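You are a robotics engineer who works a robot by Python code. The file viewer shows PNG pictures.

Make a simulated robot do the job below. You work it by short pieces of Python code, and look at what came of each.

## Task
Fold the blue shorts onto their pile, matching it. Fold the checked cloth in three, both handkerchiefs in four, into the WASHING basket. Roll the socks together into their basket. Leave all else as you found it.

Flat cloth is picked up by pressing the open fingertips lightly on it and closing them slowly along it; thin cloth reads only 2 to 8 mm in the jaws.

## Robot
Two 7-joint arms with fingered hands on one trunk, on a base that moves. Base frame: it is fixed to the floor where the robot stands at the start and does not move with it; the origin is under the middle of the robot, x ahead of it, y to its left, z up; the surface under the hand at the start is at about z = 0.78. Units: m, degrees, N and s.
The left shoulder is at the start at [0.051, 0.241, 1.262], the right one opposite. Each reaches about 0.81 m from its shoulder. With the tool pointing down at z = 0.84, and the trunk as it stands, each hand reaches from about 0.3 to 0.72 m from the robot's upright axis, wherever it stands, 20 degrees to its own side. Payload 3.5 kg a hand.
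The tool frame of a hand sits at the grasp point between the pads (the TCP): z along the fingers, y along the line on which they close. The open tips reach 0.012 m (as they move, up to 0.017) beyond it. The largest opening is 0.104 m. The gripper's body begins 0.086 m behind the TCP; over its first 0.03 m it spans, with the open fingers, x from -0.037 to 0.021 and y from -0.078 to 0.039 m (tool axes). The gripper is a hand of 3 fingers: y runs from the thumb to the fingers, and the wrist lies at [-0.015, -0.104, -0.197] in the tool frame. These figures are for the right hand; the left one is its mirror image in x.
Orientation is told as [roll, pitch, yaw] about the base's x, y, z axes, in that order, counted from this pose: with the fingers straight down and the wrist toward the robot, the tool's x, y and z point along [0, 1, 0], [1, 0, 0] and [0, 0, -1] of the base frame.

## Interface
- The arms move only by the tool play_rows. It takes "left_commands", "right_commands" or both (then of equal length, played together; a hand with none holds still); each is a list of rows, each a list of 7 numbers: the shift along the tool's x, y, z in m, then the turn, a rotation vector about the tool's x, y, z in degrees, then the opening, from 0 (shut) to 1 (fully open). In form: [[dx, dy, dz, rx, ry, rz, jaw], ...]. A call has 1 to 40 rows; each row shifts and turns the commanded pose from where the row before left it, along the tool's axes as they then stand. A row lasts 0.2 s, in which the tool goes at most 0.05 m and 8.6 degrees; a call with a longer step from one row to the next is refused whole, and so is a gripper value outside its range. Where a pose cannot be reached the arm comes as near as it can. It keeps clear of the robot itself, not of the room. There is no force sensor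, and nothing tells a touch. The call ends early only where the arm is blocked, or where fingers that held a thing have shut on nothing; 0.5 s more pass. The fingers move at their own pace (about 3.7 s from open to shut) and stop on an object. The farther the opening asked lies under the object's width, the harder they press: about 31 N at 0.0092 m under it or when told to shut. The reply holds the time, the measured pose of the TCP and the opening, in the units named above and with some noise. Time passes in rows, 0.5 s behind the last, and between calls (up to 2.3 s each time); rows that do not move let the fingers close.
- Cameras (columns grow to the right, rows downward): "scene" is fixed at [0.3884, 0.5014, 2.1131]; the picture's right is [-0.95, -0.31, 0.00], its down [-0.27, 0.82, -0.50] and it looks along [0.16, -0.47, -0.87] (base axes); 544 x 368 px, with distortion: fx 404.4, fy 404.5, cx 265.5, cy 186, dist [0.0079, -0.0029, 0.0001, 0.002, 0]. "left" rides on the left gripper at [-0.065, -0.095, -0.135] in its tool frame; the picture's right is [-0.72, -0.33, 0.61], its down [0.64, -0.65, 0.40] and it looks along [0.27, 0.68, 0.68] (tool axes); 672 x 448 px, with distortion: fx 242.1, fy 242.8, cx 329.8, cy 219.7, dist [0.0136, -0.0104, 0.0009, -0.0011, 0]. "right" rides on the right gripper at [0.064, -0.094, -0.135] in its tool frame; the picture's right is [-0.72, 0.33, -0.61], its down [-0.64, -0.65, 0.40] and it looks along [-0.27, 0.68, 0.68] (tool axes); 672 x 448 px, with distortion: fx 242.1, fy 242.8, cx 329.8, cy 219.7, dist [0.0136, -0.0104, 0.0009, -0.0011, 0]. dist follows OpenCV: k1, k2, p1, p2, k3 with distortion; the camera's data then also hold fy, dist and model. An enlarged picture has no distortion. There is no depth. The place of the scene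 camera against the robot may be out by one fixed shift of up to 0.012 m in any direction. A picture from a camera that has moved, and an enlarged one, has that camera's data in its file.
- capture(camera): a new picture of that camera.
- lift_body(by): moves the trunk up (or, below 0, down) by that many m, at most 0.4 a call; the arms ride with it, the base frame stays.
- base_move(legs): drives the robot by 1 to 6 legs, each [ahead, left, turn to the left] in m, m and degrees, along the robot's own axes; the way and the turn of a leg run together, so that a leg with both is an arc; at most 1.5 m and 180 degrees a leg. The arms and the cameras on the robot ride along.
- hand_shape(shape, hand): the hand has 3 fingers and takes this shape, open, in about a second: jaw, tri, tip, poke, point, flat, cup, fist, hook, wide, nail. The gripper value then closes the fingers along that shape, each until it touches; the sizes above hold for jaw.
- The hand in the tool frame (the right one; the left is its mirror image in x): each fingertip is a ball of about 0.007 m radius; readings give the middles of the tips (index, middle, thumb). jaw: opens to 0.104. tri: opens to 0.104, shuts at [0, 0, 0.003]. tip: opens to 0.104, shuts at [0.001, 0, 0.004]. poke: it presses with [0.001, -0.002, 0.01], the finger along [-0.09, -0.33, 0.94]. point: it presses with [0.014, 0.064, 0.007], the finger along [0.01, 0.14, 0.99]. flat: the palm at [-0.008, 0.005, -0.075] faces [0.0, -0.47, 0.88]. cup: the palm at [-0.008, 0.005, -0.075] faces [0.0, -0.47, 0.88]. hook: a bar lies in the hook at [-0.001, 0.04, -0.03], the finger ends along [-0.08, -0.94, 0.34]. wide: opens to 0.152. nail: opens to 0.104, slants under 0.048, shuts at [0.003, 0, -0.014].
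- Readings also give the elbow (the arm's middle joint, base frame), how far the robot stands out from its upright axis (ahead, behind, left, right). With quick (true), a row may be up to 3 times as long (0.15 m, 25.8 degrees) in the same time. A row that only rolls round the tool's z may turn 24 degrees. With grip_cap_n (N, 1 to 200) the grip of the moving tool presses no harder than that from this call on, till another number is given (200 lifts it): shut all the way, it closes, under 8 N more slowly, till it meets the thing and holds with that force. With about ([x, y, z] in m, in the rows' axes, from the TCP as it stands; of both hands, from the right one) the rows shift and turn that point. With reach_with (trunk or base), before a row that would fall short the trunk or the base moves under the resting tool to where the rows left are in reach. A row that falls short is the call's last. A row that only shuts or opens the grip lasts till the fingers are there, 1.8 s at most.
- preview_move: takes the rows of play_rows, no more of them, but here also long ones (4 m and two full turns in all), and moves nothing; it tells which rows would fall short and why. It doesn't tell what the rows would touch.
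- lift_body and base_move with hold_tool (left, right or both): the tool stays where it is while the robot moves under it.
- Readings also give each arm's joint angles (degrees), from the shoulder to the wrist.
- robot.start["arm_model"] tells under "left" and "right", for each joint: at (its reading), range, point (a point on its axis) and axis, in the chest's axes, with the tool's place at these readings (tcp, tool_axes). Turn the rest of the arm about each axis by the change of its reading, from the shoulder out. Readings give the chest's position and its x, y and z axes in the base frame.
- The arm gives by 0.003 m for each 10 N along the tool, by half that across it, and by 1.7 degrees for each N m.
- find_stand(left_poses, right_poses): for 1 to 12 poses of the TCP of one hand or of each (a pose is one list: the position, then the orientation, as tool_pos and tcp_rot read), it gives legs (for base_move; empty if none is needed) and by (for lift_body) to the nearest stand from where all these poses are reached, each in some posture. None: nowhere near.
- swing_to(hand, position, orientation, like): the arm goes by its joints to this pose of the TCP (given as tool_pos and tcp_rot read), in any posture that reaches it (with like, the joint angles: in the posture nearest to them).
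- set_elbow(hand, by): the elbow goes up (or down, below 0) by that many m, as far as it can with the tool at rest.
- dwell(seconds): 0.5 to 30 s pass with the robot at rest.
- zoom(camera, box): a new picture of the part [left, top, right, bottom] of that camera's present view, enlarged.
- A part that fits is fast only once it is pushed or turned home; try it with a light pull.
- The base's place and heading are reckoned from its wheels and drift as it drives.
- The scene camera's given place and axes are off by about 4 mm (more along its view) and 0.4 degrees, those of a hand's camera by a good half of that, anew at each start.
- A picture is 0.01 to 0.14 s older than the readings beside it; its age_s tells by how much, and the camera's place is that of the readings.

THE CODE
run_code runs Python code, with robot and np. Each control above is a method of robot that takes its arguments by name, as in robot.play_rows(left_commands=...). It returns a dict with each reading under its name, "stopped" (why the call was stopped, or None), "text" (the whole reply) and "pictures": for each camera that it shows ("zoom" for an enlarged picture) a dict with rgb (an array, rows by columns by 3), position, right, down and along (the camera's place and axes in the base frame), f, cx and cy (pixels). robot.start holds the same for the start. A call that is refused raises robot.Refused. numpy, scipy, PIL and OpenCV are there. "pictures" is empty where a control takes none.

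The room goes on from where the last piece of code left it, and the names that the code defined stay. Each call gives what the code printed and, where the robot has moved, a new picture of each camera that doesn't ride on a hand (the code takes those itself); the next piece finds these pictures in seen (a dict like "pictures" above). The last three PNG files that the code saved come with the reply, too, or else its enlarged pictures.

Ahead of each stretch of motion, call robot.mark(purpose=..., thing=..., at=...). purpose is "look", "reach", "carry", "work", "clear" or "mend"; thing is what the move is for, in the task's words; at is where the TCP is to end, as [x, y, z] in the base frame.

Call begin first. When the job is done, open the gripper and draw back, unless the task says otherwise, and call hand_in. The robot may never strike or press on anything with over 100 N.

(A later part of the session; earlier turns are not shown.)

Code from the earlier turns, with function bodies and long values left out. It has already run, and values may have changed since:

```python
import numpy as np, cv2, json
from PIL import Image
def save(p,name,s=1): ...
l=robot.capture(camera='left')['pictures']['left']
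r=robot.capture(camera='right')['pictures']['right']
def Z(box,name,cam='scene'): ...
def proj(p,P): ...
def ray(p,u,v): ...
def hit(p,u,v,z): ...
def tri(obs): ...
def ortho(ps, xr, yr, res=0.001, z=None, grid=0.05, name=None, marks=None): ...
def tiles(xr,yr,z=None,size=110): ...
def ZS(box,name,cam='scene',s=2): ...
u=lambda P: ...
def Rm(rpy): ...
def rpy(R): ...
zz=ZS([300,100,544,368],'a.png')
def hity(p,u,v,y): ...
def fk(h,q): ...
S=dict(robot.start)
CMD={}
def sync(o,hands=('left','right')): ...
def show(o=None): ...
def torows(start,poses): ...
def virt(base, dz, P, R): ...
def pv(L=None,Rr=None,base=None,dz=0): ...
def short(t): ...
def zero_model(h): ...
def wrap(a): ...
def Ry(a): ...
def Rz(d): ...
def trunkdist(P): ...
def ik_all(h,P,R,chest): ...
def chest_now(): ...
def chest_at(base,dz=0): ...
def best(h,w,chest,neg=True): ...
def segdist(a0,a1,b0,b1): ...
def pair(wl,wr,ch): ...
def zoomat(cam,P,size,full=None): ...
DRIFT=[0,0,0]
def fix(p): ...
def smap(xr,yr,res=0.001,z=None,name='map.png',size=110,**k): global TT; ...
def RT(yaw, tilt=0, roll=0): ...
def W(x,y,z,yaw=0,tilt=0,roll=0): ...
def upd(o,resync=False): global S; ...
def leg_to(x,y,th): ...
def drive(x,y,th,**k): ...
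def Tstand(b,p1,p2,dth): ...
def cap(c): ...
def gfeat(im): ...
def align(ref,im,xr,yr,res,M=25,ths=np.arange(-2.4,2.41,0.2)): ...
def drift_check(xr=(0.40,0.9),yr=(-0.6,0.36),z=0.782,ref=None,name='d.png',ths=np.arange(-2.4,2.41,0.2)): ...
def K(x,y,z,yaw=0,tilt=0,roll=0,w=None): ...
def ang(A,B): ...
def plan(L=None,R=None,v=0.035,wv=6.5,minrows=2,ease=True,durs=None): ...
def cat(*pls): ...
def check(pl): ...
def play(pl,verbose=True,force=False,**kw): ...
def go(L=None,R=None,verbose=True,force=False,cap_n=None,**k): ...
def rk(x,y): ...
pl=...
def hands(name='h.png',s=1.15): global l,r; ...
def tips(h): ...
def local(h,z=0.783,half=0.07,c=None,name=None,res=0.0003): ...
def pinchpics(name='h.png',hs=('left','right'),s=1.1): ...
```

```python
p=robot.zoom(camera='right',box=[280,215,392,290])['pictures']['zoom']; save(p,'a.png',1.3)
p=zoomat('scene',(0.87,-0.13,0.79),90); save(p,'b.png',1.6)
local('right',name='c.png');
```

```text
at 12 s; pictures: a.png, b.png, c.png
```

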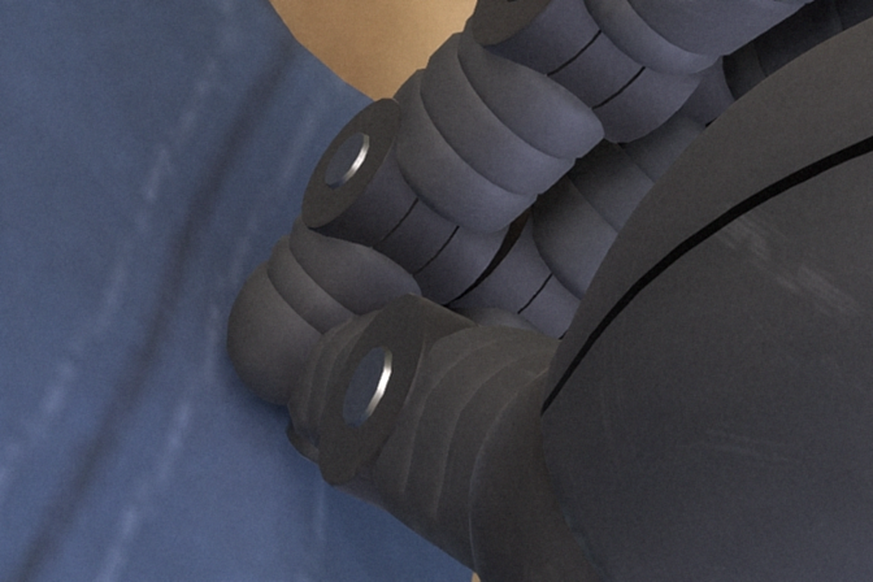

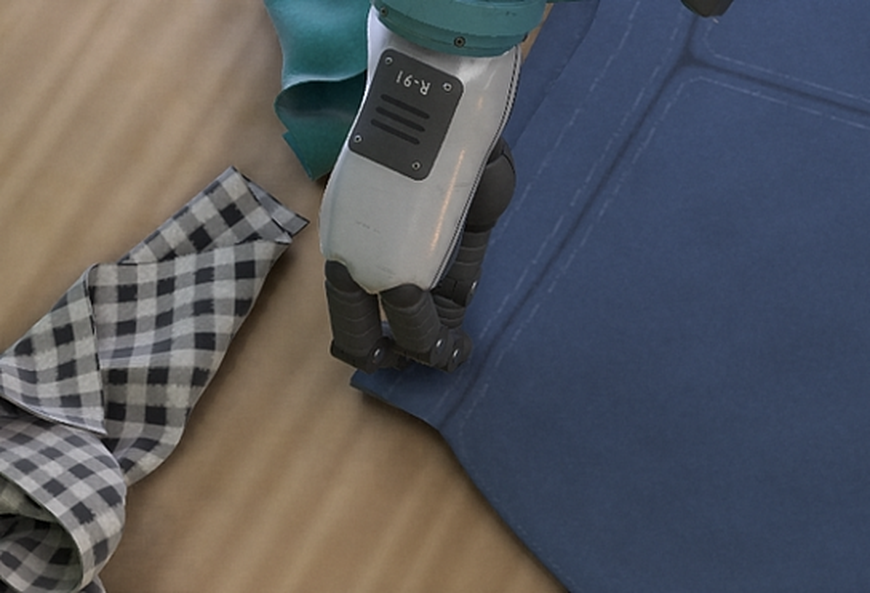

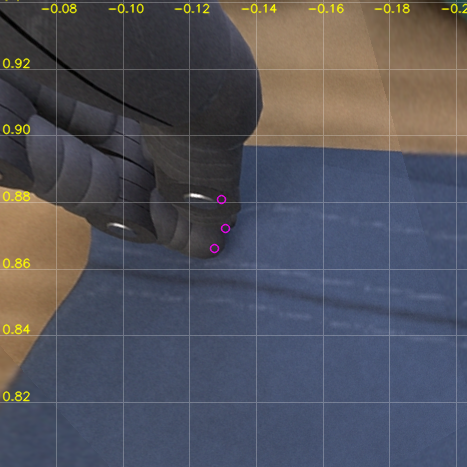

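```python
robot.mark(purpose='mend',thing='blue shorts: pinch again below the waistband',at=[0.828,-0.130,0.79])
o=go(R=[K(0.865,-0.133,0.808,80,2,w=0.012),K(0.830,-0.130,0.808,78,1.5,w=0.052),K(0.828,-0.130,0.7895,78,1.5,w=0.055)],v=[0.012,0.02,0.008])
print(tips('right'))
pinchpics('a.png',('right',))
o=go(R=[K(0.828,-0.130,0.7895,78,1.5,w=0.028)],durs=[7],ease=False)
print(tips('right'))
pinchpics('b.png',('right',))
```

```text
t 15.7 base [0.2175, -0.2742, 37.0] chest [0.2449, -0.2568, 1.265]
left [0.4501, 0.0086, 0.794] [0.3, -1.1, -85.1] w 0.0026 err [ 1.1 -0.4  2.5] q [70.4, 30.1, -108.3, 84.4, 114.9, -46.9, -87.7] el [0.235, 0.198, 1.141]
right [0.8284, -0.1293, 0.7929] [0.0, -1.6, 77.9] w 0.0545 err [0.4 0.7 3.4] q [35.5, 17.3, -11.2, 58.1, 48.8, -59.2, -49.3] el [0.595, -0.399, 1.028]
[[ 0.8298 -0.0947  0.7901]
 [ 0.8465 -0.098   0.7897]
 [ 0.8205 -0.1642  0.7891]]
t 18.9 base [0.2175, -0.2741, 37.0] chest [0.2451, -0.2566, 1.2649]
left [0.4501, 0.0089, 0.794] [0.3, -1.1, -85.1] w 0.0026 err [ 1.1 -0.1  2.5] q [70.5, 30.1, -108.3, 84.4, 114.9, -46.9, -87.6] el [0.2341, 0.198, 1.141]
right [0.8281, -0.1289, 0.7914] [0.1, -1.8, 78.0] w 0.0246 err [0.1 1.1 1.9] q [35.3, 17.3, -11.1, 58.0, 49.1, -58.9, -49.6] el [0.594, -0.399, 1.028]
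[[ 0.8251 -0.1111  0.7886]
 [ 0.8433 -0.1107  0.7896]
 [ 0.8238 -0.1423  0.7896]]
at 19 s; pictures: scene, a.png, b.png
```

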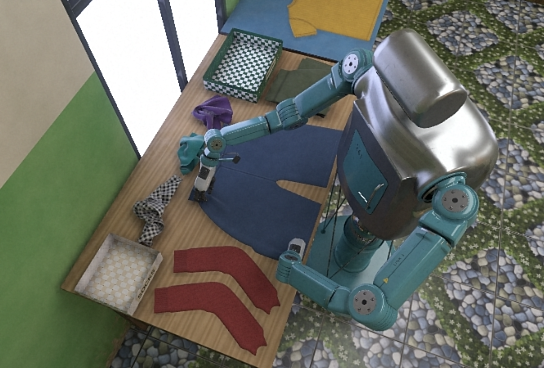

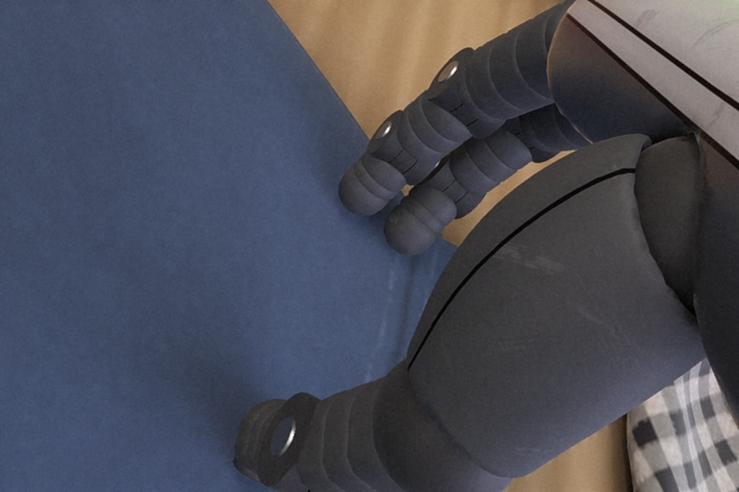

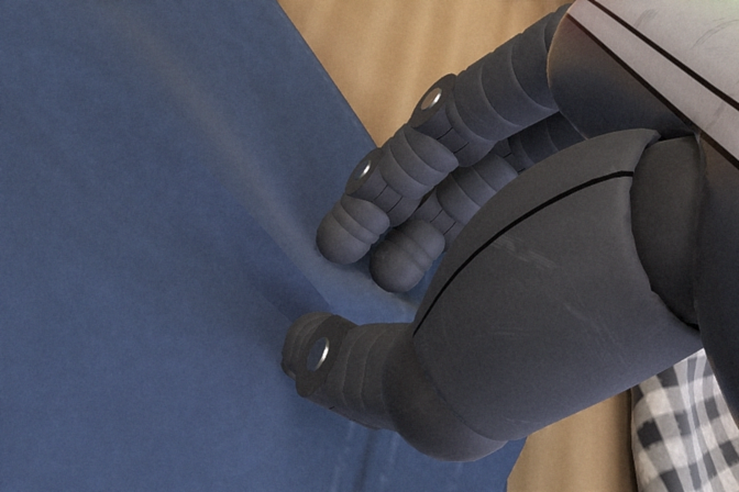

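```python
o=go(R=[K(0.828,-0.130,0.790,78,1.5,w=0.0),K(0.828,-0.130,0.7905,78,1.5,w=0.0)],durs=[7,1],ease=False)
print(S['left_fingertips'],S['right_fingertips'])
pinchpics()
```

```text
t 21.2 base [0.2175, -0.2741, 37.0] chest [0.2451, -0.2566, 1.2649]
left [0.4502, 0.0089, 0.794] [0.3, -1.1, -85.1] w 0.0026 err [ 1.2 -0.1  2.5] q [70.5, 30.1, -108.3, 84.4, 114.9, -46.9, -87.6] el [0.2341, 0.198, 1.141]
right [0.8279, -0.1293, 0.7918] [0.1, -1.8, 78.0] w 0.0078 err [-0.1  0.7  1.3] q [35.2, 17.3, -11.1, 58.2, 49.0, -59.0, -49.5] el [0.594, -0.4, 1.028]
[[-0.0065, 0.0095, 0.0048], [0.0115, 0.0064, 0.0022], [-0.0017, -0.0037, 0.0008]] [[0.0063, 0.008, 0.0034], [-0.0119, 0.0108, 0.0022], [0.0007, -0.003, -0.0003]]
at 21 s; pictures: scene, h.png
```

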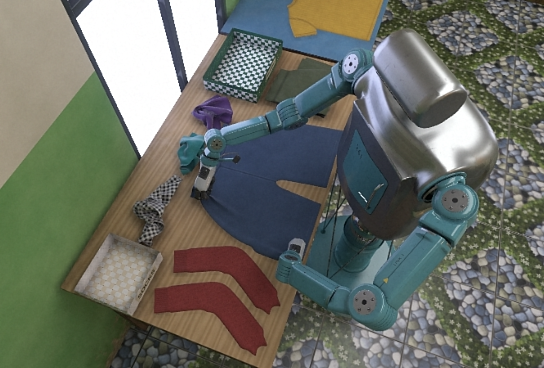

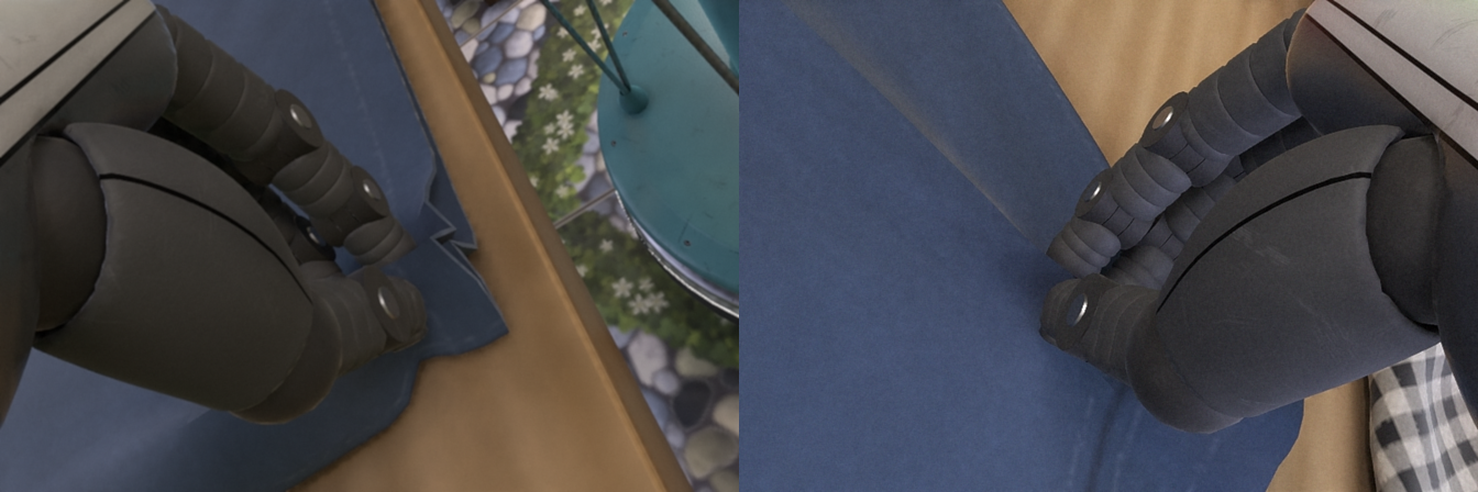

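```python
robot.mark(purpose='work',thing='blue shorts: fold leg on leg',at=[0.827,-0.195,0.885])
o=go([K(0.449,-0.012,0.85,-86,0),K(0.447,-0.12,0.965,-92,0)],[K(0.828,-0.143,0.83,78,2),K(0.827,-0.197,0.885,78,5)],v=[0.018,0.025])
hands()
p=zoomat('scene',(0.65,-0.2,0.83),210); save(p,'a.png',2)
```

```text
t 24.2 base [0.2175, -0.2741, 37.0] chest [0.2457, -0.2559, 1.2636]
left [0.4471, -0.1205, 0.9652] [0.2, 0.0, -91.9] w 0.0023 err [ 0.1 -0.5  0.2] q [93.1, 21.5, -107.8, 114.0, 109.3, -45.9, -50.0] el [0.296, 0.191, 1.244]
right [0.8271, -0.1972, 0.8849] [-0.1, -5.0, 77.9] w 0.0067 err [ 0.1 -0.2 -0.1] q [25.7, 28.7, -3.2, 85.3, 55.8, -72.6, -40.7] el [0.59, -0.477, 1.024]
at 25 s; pictures: scene, h.png, a.png
```

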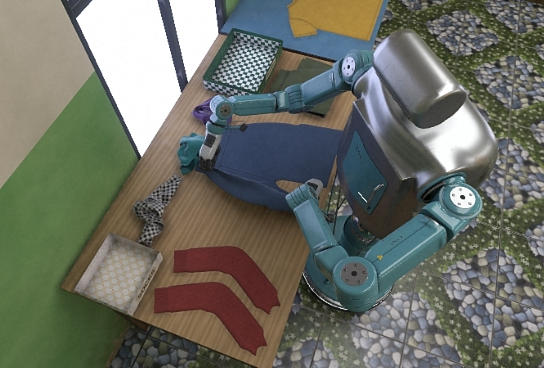

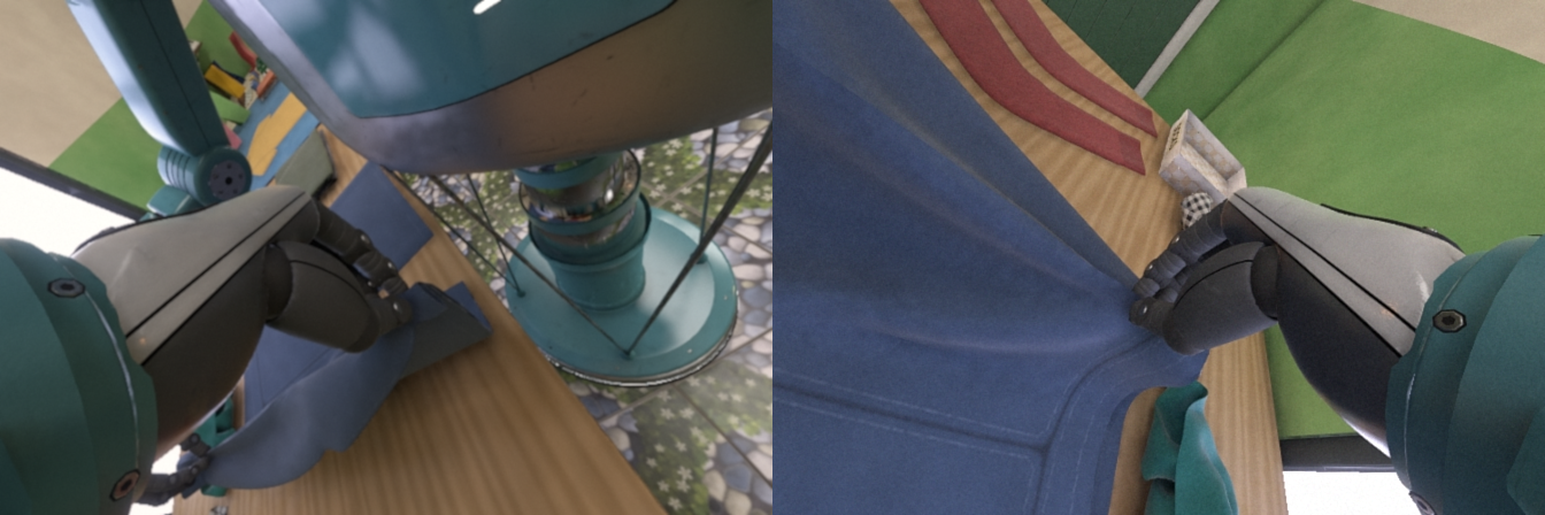

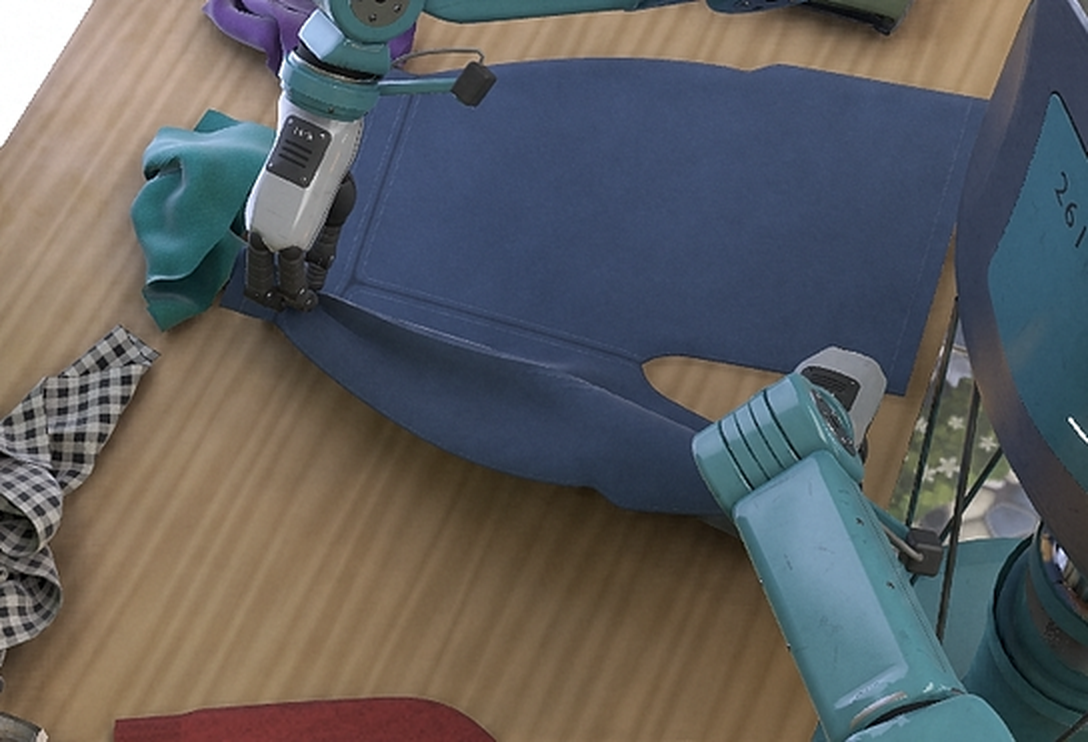

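```python
b=np.array(S['robot x, y, heading']); pz=fix(p)
def plane(p,a,c):
    n=np.cross(ray(p,*a),ray(p,*c)); n/=np.linalg.norm(n); return n,n@p['position']
def line2(p1,p2,z):
    A=np.array([p1[0],p2[0],[0,0,1]]); return np.linalg.solve(A,[p1[1],p2[1],z])
for nm,la,lb in [('s1',(630,355),(441,176)),('s2',(630,355),(771,130)),('s3',(520,290),(395,175)),('s4',(520,290),(470,180))]:
    P1=plane(l,np.array(la)/1.15,np.array(lb)/1.15)
    for sa,sb in [((958,300),(907,528)),((966,345),(940,640))]:
        P2=plane(pz,np.array(sa)/2,np.array(sb)/2)
        print(nm,sa,[np.round(Rz(-b[2])@(line2(P1,P2,z)-[b[0],b[1],0]),3) for z in(0.2,0.78,0.95)])
for uv in[(630,355),(520,290),(703,258)]:
    print(Rz(-b[2])@(hit(l,uv[0]/1.15,uv[1]/1.15,0.2)-[b[0],b[1],0]))
for dth in (11,13):
    b2=Tstand(b,(0.827,-0.197),(0.812,-0.398),dth); c2=chest_at(b2)
    print(np.round(b2,3),[round(best('left',W(0.43,-0.54,0.81,y,t),c2)[0]) for y,t in[(-95,-20),(-95,-10),(-95,0),(-85,-10),(-85,0)]],round(best('right',W(0.815,-0.435,0.81,95,20),c2)[0]))
```

```text
s1 (958, 300) [array([0.916, 1.045, 0.2  ]), array([0.552, 0.49 , 0.78 ]), array([0.446, 0.327, 0.95 ])]
s1 (966, 345) [array([0.124, 0.047, 0.2  ]), array([0.187, 0.029, 0.78 ]), array([0.205, 0.024, 0.95 ])]
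s2 (958, 300) [array([0.226, 0.054, 0.2  ]), array([0.269, 0.082, 0.78 ]), array([0.281, 0.09 , 0.95 ])]
s2 (966, 345) [array([0.143, 0.081, 0.2  ]), array([0.224, 0.097, 0.78 ]), array([0.248, 0.101, 0.95 ])]
s3 (958, 300) [array([-0.245, -0.623,  0.2  ]), array([-0.028, -0.343,  0.78 ]), array([ 0.036, -0.261,  0.95 ])]
s3 (966, 345) [array([-0.232, -0.603,  0.2  ]), array([ 0.031, -0.256,  0.78 ]), array([ 0.108, -0.154,  0.95 ])]
s4 (958, 300) [array([ 0.069, -0.172,  0.2  ]), array([0.219, 0.01 , 0.78 ]), array([0.262, 0.064, 0.95 ])]
s4 (966, 345) [array([-0.035, -0.243,  0.2  ]), array([ 0.151, -0.036,  0.78 ]), array([0.206, 0.025, 0.95 ])]
[0.1498 0.0791 0.2   ]
[ 0.0449 -0.1883  0.2   ]
[-0.1106  0.1776  0.2   ]
[ 0.228 -0.59  48.   ] [14, 20, 23, 22, 27] 53
[ 0.235 -0.61  50.   ] [17, 22, 25, 24, 28] 55
at 25 s; pictures: none, as the robot has not moved
```

```python
za=robot.zoom(camera='left',box=[322,90,672,340])['pictures']['zoom']; save(za,'a.png',1.6)
zb=fix(robot.zoom(camera='scene',box=[285,160,435,320])['pictures']['zoom']); save(zb,'b.png',2)
print(za['rgb'].shape,zb['rgb'].shape)
```

```text
(448, 672, 3) (371, 544, 3)
at 25 s; pictures: a.png, b.png
```

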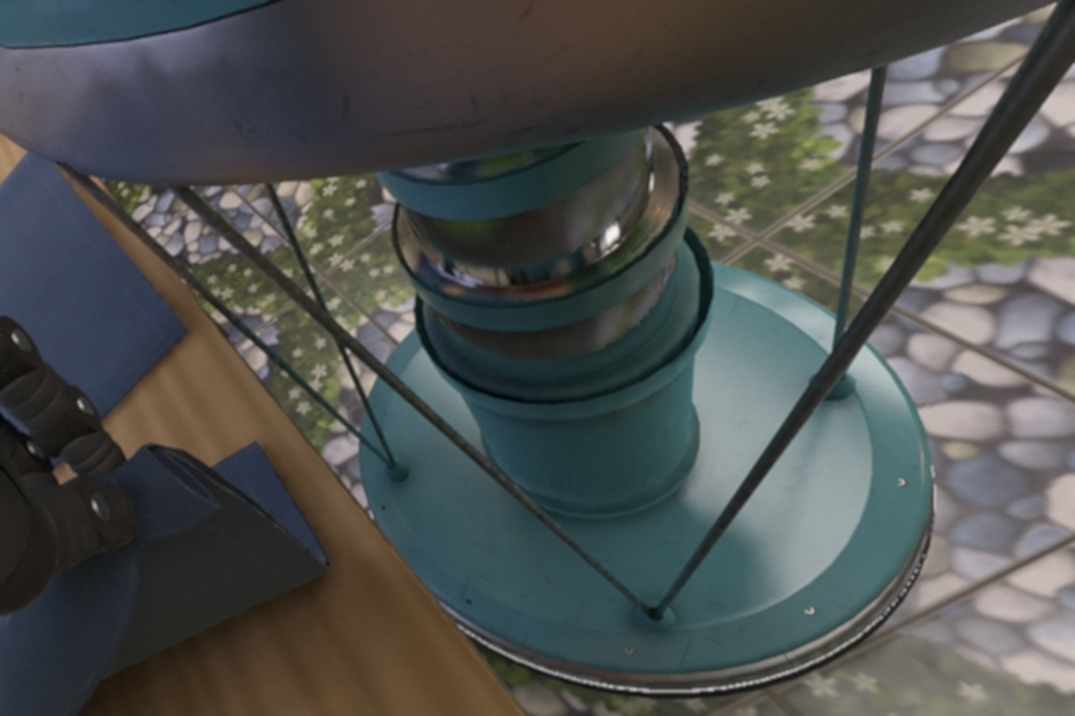

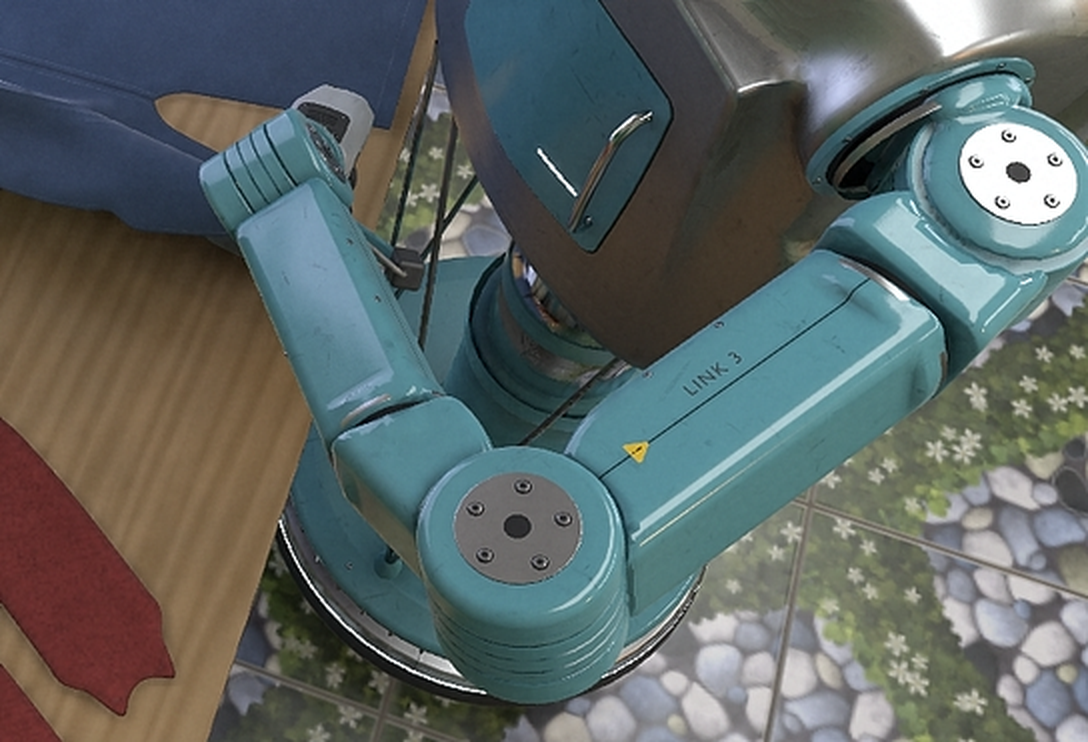

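```python
def rel(P): return np.round(Rz(-b[2])@(P-[b[0],b[1],0]),3)
F,e=tri([(za,655/1.6,612/1.6),(zb,388/2,562/2)]); print(rel(F),e)
print(rel(hit(za,398/1.6,470/1.6,F[2])),rel(hit(za,835/1.6,382/1.6,F[2])))
for nm,la,lb,sa,sb in [('front',(655,612),(180,188),(455,125),(422,340)),('left',(655,612),(1066,15),(612,372),(527,443)),('rightfront',(398,470),(65,168),(435,60),(394,240))]:
    P1=plane(za,np.array(la)/1.6,np.array(lb)/1.6);P2=plane(zb,np.array(sa)/2,np.array(sb)/2)
    print(nm,np.degrees(np.arccos(abs(P1[0]@P2[0]))).round(1),[rel(line2(P1,P2,z)) for z in(F[2],0.72,0.78,0.95)])
```

```text
[0.161 0.075 0.283] [np.float64(0.00473306974630398), np.float64(0.004733069746304073)]
[ 0.073 -0.157  0.283] [-0.078  0.166  0.283]
front 4.7 [array([0.228, 0.173, 0.283]), array([0.18 , 0.027, 0.72 ]), array([0.173, 0.007, 0.78 ]), array([ 0.154, -0.05 ,  0.95 ])]
left 37.6 [array([0.17 , 0.072, 0.283]), array([0.127, 0.122, 0.72 ]), array([0.121, 0.128, 0.78 ]), array([0.104, 0.148, 0.95 ])]
rightfront 2.0 [array([-0.065, -0.368,  0.283]), array([ 0.059, -0.215,  0.72 ]), array([ 0.076, -0.194,  0.78 ]), array([ 0.124, -0.135,  0.95 ])]
at 25 s; pictures: none, as the robot has not moved
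```

```python
zs=fix(zz)
def torobot(p,b):
    q=dict(p);A=Rz(-b[2]);q['position']=A@(p['position']-[b[0],b[1],0])
    for k in('right','down','along'): q[k]=A@p[k]
    return q
zaR=torobot(za,b); zbR=torobot(zb,b)
print(proj(zs,np.array([[0.161,0.075,0.283],[0.073,-0.157,0.283]]))*2)
im=Image.fromarray(zs['rgb']).crop((250,160,400,340)).resize((900,1080),Image.LANCZOS); im.save('a.png')
```

```text
[[546.9611 644.9567]
 [628.7872 520.9435]]
at 25 s; pictures: a.png
```

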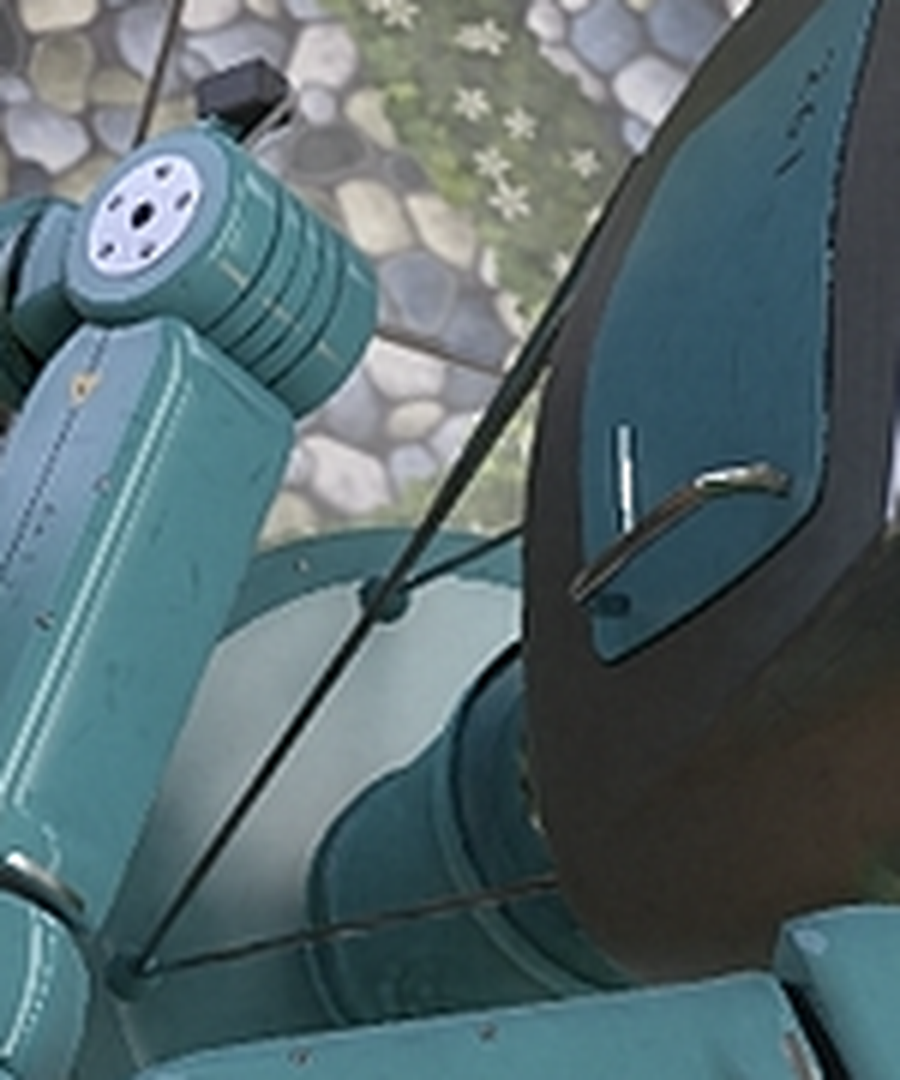

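```python
def c2(u,v): return np.array([250+(u+0.5)/6-0.5,160+(v+0.5)/6-0.5])
for nm,la,lb,sa,sb in [('front',(655,612),(180,188),(135,972),(545,350)),('left',(655,612),(1066,15),(135,975),(555,883)),('rightfront',(398,470),(65,168),(385,592),(635,165))]:
    P1=plane(zaR,np.array(la)/1.6,np.array(lb)/1.6);P2=plane(zs,c2(*sa),c2(*sb))
    print(nm,np.degrees(np.arccos(abs(P1[0]@P2[0]))).round(1),[np.round(line2(P1,P2,z),3) for z in(0.283,0.72,0.78,0.95)])
```

```text
front 16.3 [array([0.177, 0.104, 0.283]), array([ 0.156, -0.005,  0.72 ]), array([ 0.153, -0.02 ,  0.78 ]), array([ 0.145, -0.062,  0.95 ])]
left 47.4 [array([0.163, 0.074, 0.283]), array([0.128, 0.121, 0.72 ]), array([0.124, 0.128, 0.78 ]), array([0.11 , 0.146, 0.95 ])]
rightfront 15.2 [array([ 0.083, -0.141,  0.283]), array([ 0.116, -0.127,  0.72 ]), array([ 0.121, -0.125,  0.78 ]), array([ 0.133, -0.12 ,  0.95 ])]
at 25 s; pictures: none, as the robot has not moved
```

```python
STR=np.array([[0.124,0.128],[0.147,-0.03],[0.12,-0.128],[-0.128,0.124],[-0.124,-0.128]])
def edge_x(y): return 0.4035+0.0315*(y+0.24)   # table's front edge, true frame
def gap(bs):
    P=STR@Rz(bs[2])[:2,:2].T+bs[:2]; return round(float((edge_x(P[:,1])+DRIFT[0]-P[:,0]).min()-0.006),3)
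print(gap(b))
for b2 in [(0.2,-0.56,46),(0.2,-0.58,46),(0.2,-0.58,48),(0.2,-0.6,46)]:
    c2_=chest_at(b2)
    A=Rz(b2[2]-b[2]); f=lambda P:np.round(A@(np.array(P)-[b[0],b[1],0])+[b2[0],b2[1],0],3)
    print(b2,gap(b2),f(CMD['left'][0]),f(CMD['right'][0]),[round(best('left',W(0.43,-0.54,0.81,y,t),c2_)[0]) for y,t in[(-95,-20),(-95,-10),(-95,0),(-85,-10),(-85,0)]],round(best('right',W(0.815,-0.435,0.81,95,20),c2_)[0]))
```

```text
0.004
(0.2, -0.56, 46) 0.011 [ 0.403 -0.372  0.965] [ 0.79  -0.389  0.885] [7, 13, 17, 15, 20] 43
(0.2, -0.58, 46) 0.01 [ 0.403 -0.392  0.965] [ 0.79  -0.409  0.885] [11, 16, 20, 18, 23] 41
(0.2, -0.58, 48) 0.01 [ 0.396 -0.385  0.965] [ 0.784 -0.388  0.885] [9, 14, 18, 16, 21] 44
(0.2, -0.6, 46) 0.01 [ 0.403 -0.412  0.965] [ 0.79  -0.429  0.885] [14, 19, 22, 21, 25] 39
at 25 s; pictures: none, as the robot has not moved
```

```python
robot.mark(purpose='work',thing='blue shorts: fold leg on leg',at=[0.805,-0.40,0.877])
o=go([K(0.465,-0.135,0.965,-97,0)],[K(0.846,-0.197,0.877,78,8)],v=0.015,verbose=False)
o=drive(0.196,-0.575,46)
hands()
smap((0.35,1.0),(-0.75,-0.1),0.0007,0.785,'a.png');
```

```text
t 28.4 base [0.2014, -0.5787, 46.4] chest [0.2219, -0.557, 1.2636]
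left [0.4196, -0.4029, 0.9649] [0.1, 0.0, -87.9] w 0.0023 err [0. 0. 0.] q [91.2, 16.2, -105.2, 107.5, 112.5, -50.5, -56.1] el [0.225, -0.122, 1.235]
right [0.8055, -0.4035, 0.8771] [0.0, -8.0, 87.1] w 0.0067 err [0. 0. 0.] q [27.4, 28.2, -1.9, 78.8, 59.2, -69.4, -47.1] el [0.601, -0.713, 1.027]
at 28 s; pictures: scene, h.png, a.png
```

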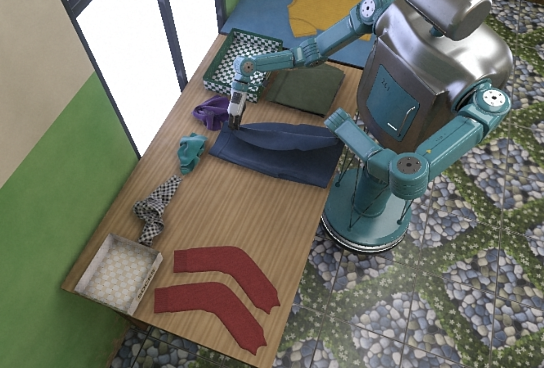

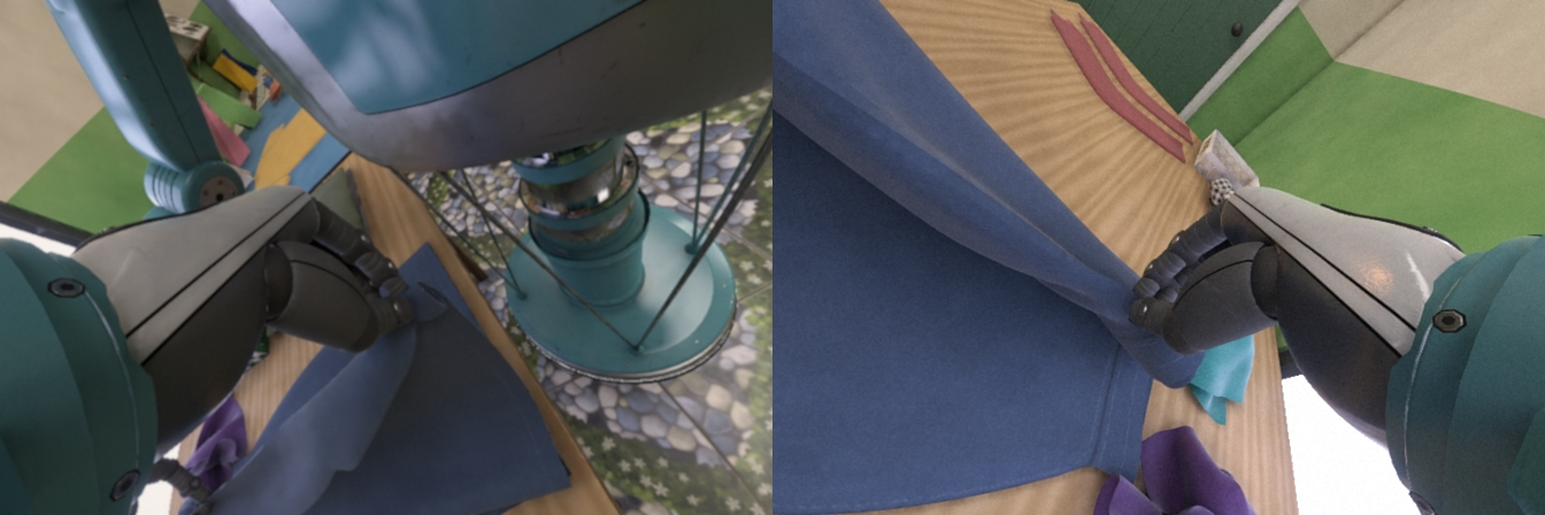

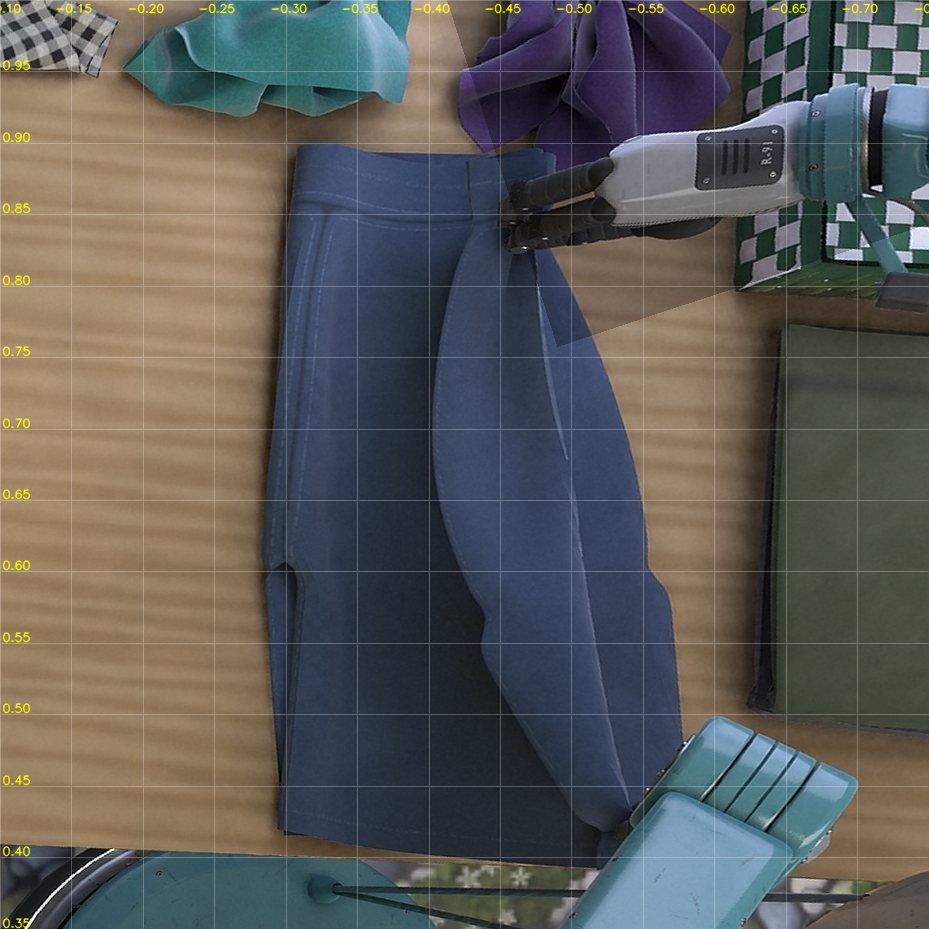

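```python
D0=list(DRIFT); DRIFT[:]=[0,0,0]
drift_check((0.38,0.92),(-0.62,0.36))
DRIFT[:]=D0
ortho(l,(0.35,0.75),(-0.7,-0.2),0.0007,0.783,name='a.png');ortho(r,(0.6,1.0),(-0.7,-0.2),0.0007,0.783,name='b.png');
```

```text
left [2484.1606   -0.004     0.004    -0.8   ]
right [7780.9209    0.001    -0.006    -0.6   ]
at 28 s; pictures: d.png, a.png, b.png
```

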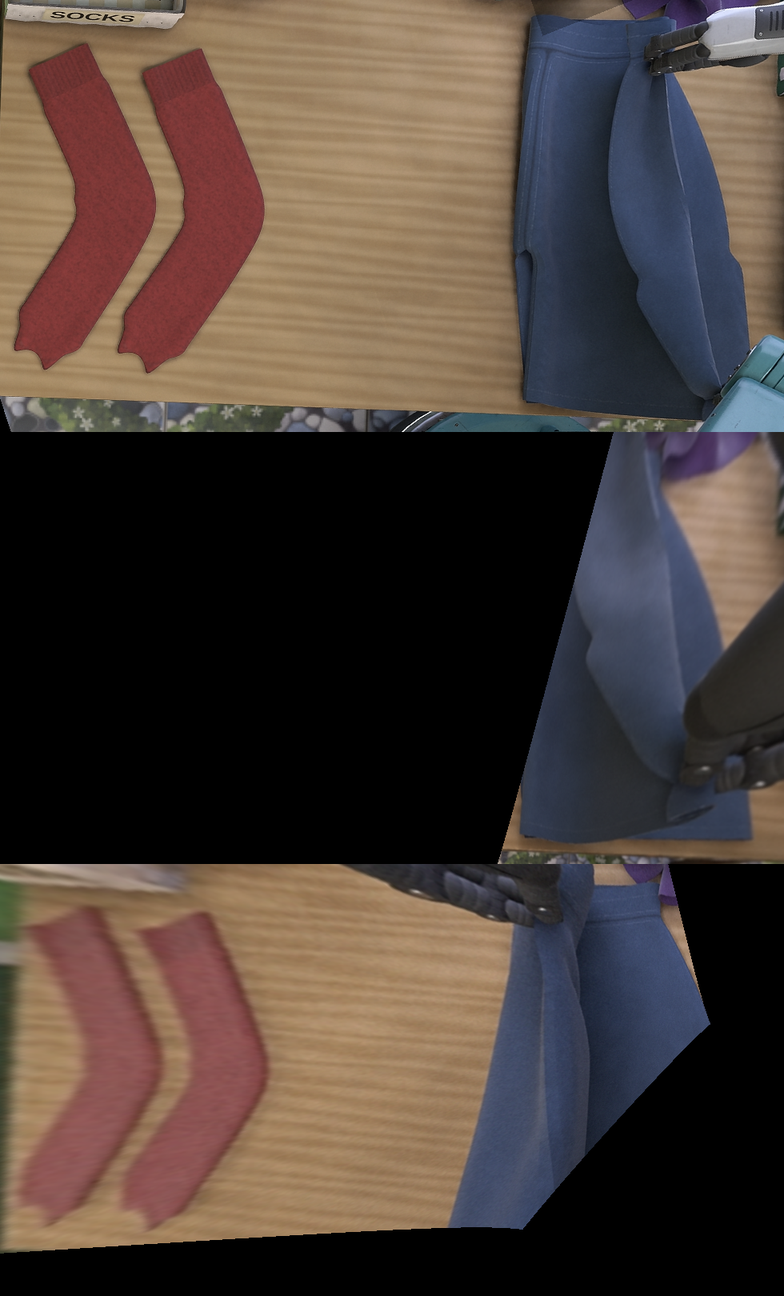

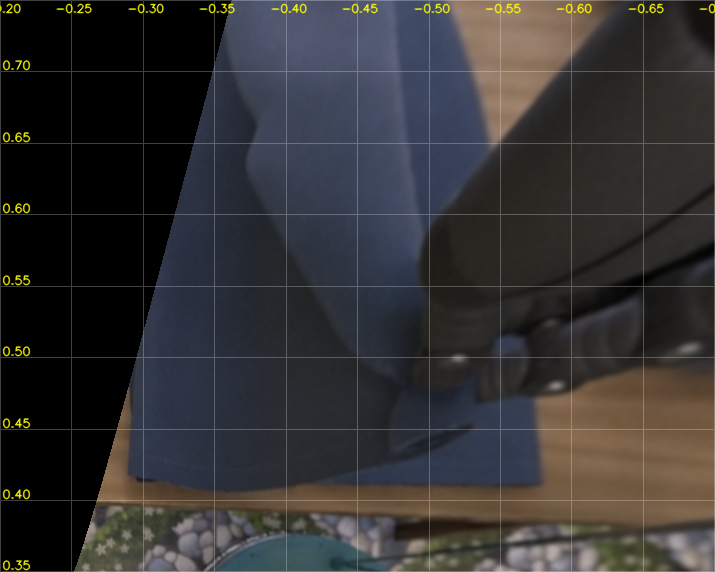

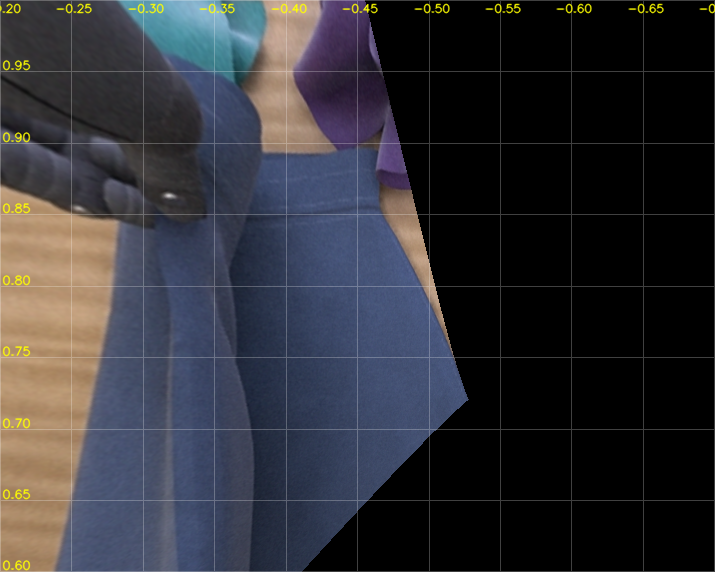

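```python
DRIFT[:]=[0,-0.002,-0.6]
pl=plan([K(0.432,-0.485,0.895,-90,-5),K(0.438,-0.523,0.815,-90,-12)],[K(0.818,-0.408,0.85,92,20),K(0.826,-0.409,0.815,95,30)],v=[0.025,0.018])
print(check(pl))
robot.mark(purpose='work',thing='blue shorts: lay the top half down',at=[0.438,-0.523,0.815])
o=play(pl)
hands()
smap((0.35,1.0),(-0.7,-0.15),0.0007,0.79,'a.png');
```

```text
(11, 'every row is in reach')
t 31.1 base [0.2014, -0.5792, 46.4] chest [0.2218, -0.5572, 1.2639]
left [0.4382, -0.5233, 0.8156] [0.2, 11.8, -89.9] w 0.0023 err [ 0.2 -0.3  0.6] q [63.1, -8.7, -106.6, 86.3, 74.5, -58.0, -39.4] el [0.284, -0.25, 1.1]
right [0.8255, -0.4087, 0.8155] [-0.2, -30.0, 95.2] w 0.0064 err [-0.5  0.3  0.5] q [34.5, 24.0, 9.6, 38.7, 87.1, -69.5, -99.7] el [0.6119, -0.681, 1.038]
at 31 s; pictures: scene, h.png, a.png
```

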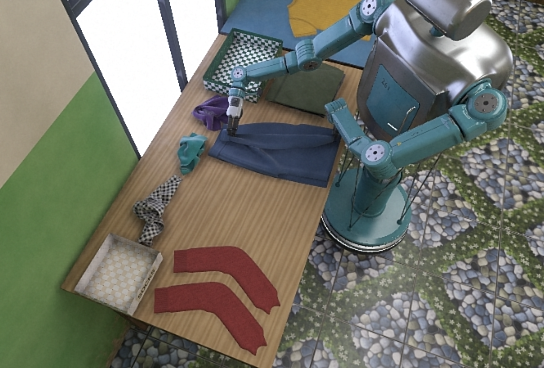

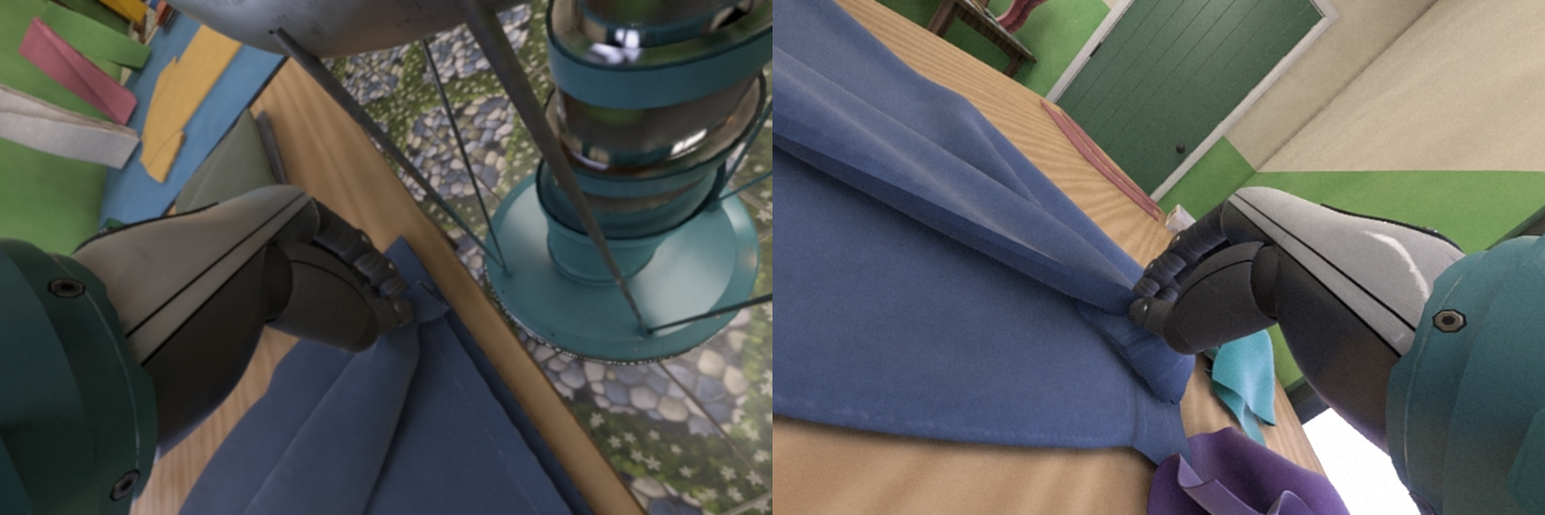

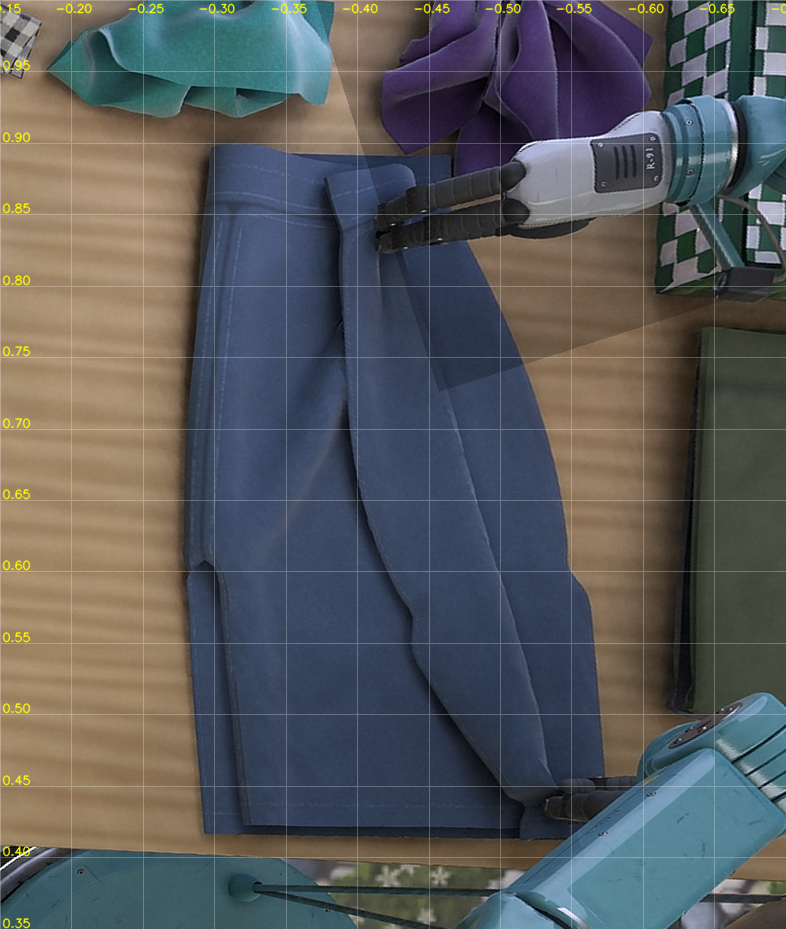

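```python
robot.mark(purpose='work',thing='blue shorts: line the top half up',at=[0.432,-0.498,0.807])
o=go([K(0.432,-0.497,0.807,-90,-14)],[K(0.824,-0.387,0.81,95,33)],v=0.008)
hands()
smap((0.35,1.0),(-0.7,-0.15),0.0007,0.79,'a.png');
```

```text
t 32.6 base [0.2014, -0.5792, 46.4] chest [0.2218, -0.5572, 1.2635]
left [0.4321, -0.4973, 0.8072] [0.1, 13.8, -89.9] w 0.0023 err [ 0.1 -0.3  0.2] q [57.0, -4.1, -100.1, 87.9, 67.7, -65.5, -42.8] el [0.258, -0.243, 1.074]
right [0.8236, -0.3876, 0.8102] [0.1, -32.6, 95.2] w 0.0064 err [-0.4 -0.6  0.2] q [40.2, 22.2, 10.0, 27.6, 88.3, -69.3, -106.9] el [0.622, -0.658, 1.052]
at 33 s; pictures: scene, h.png, a.png
```

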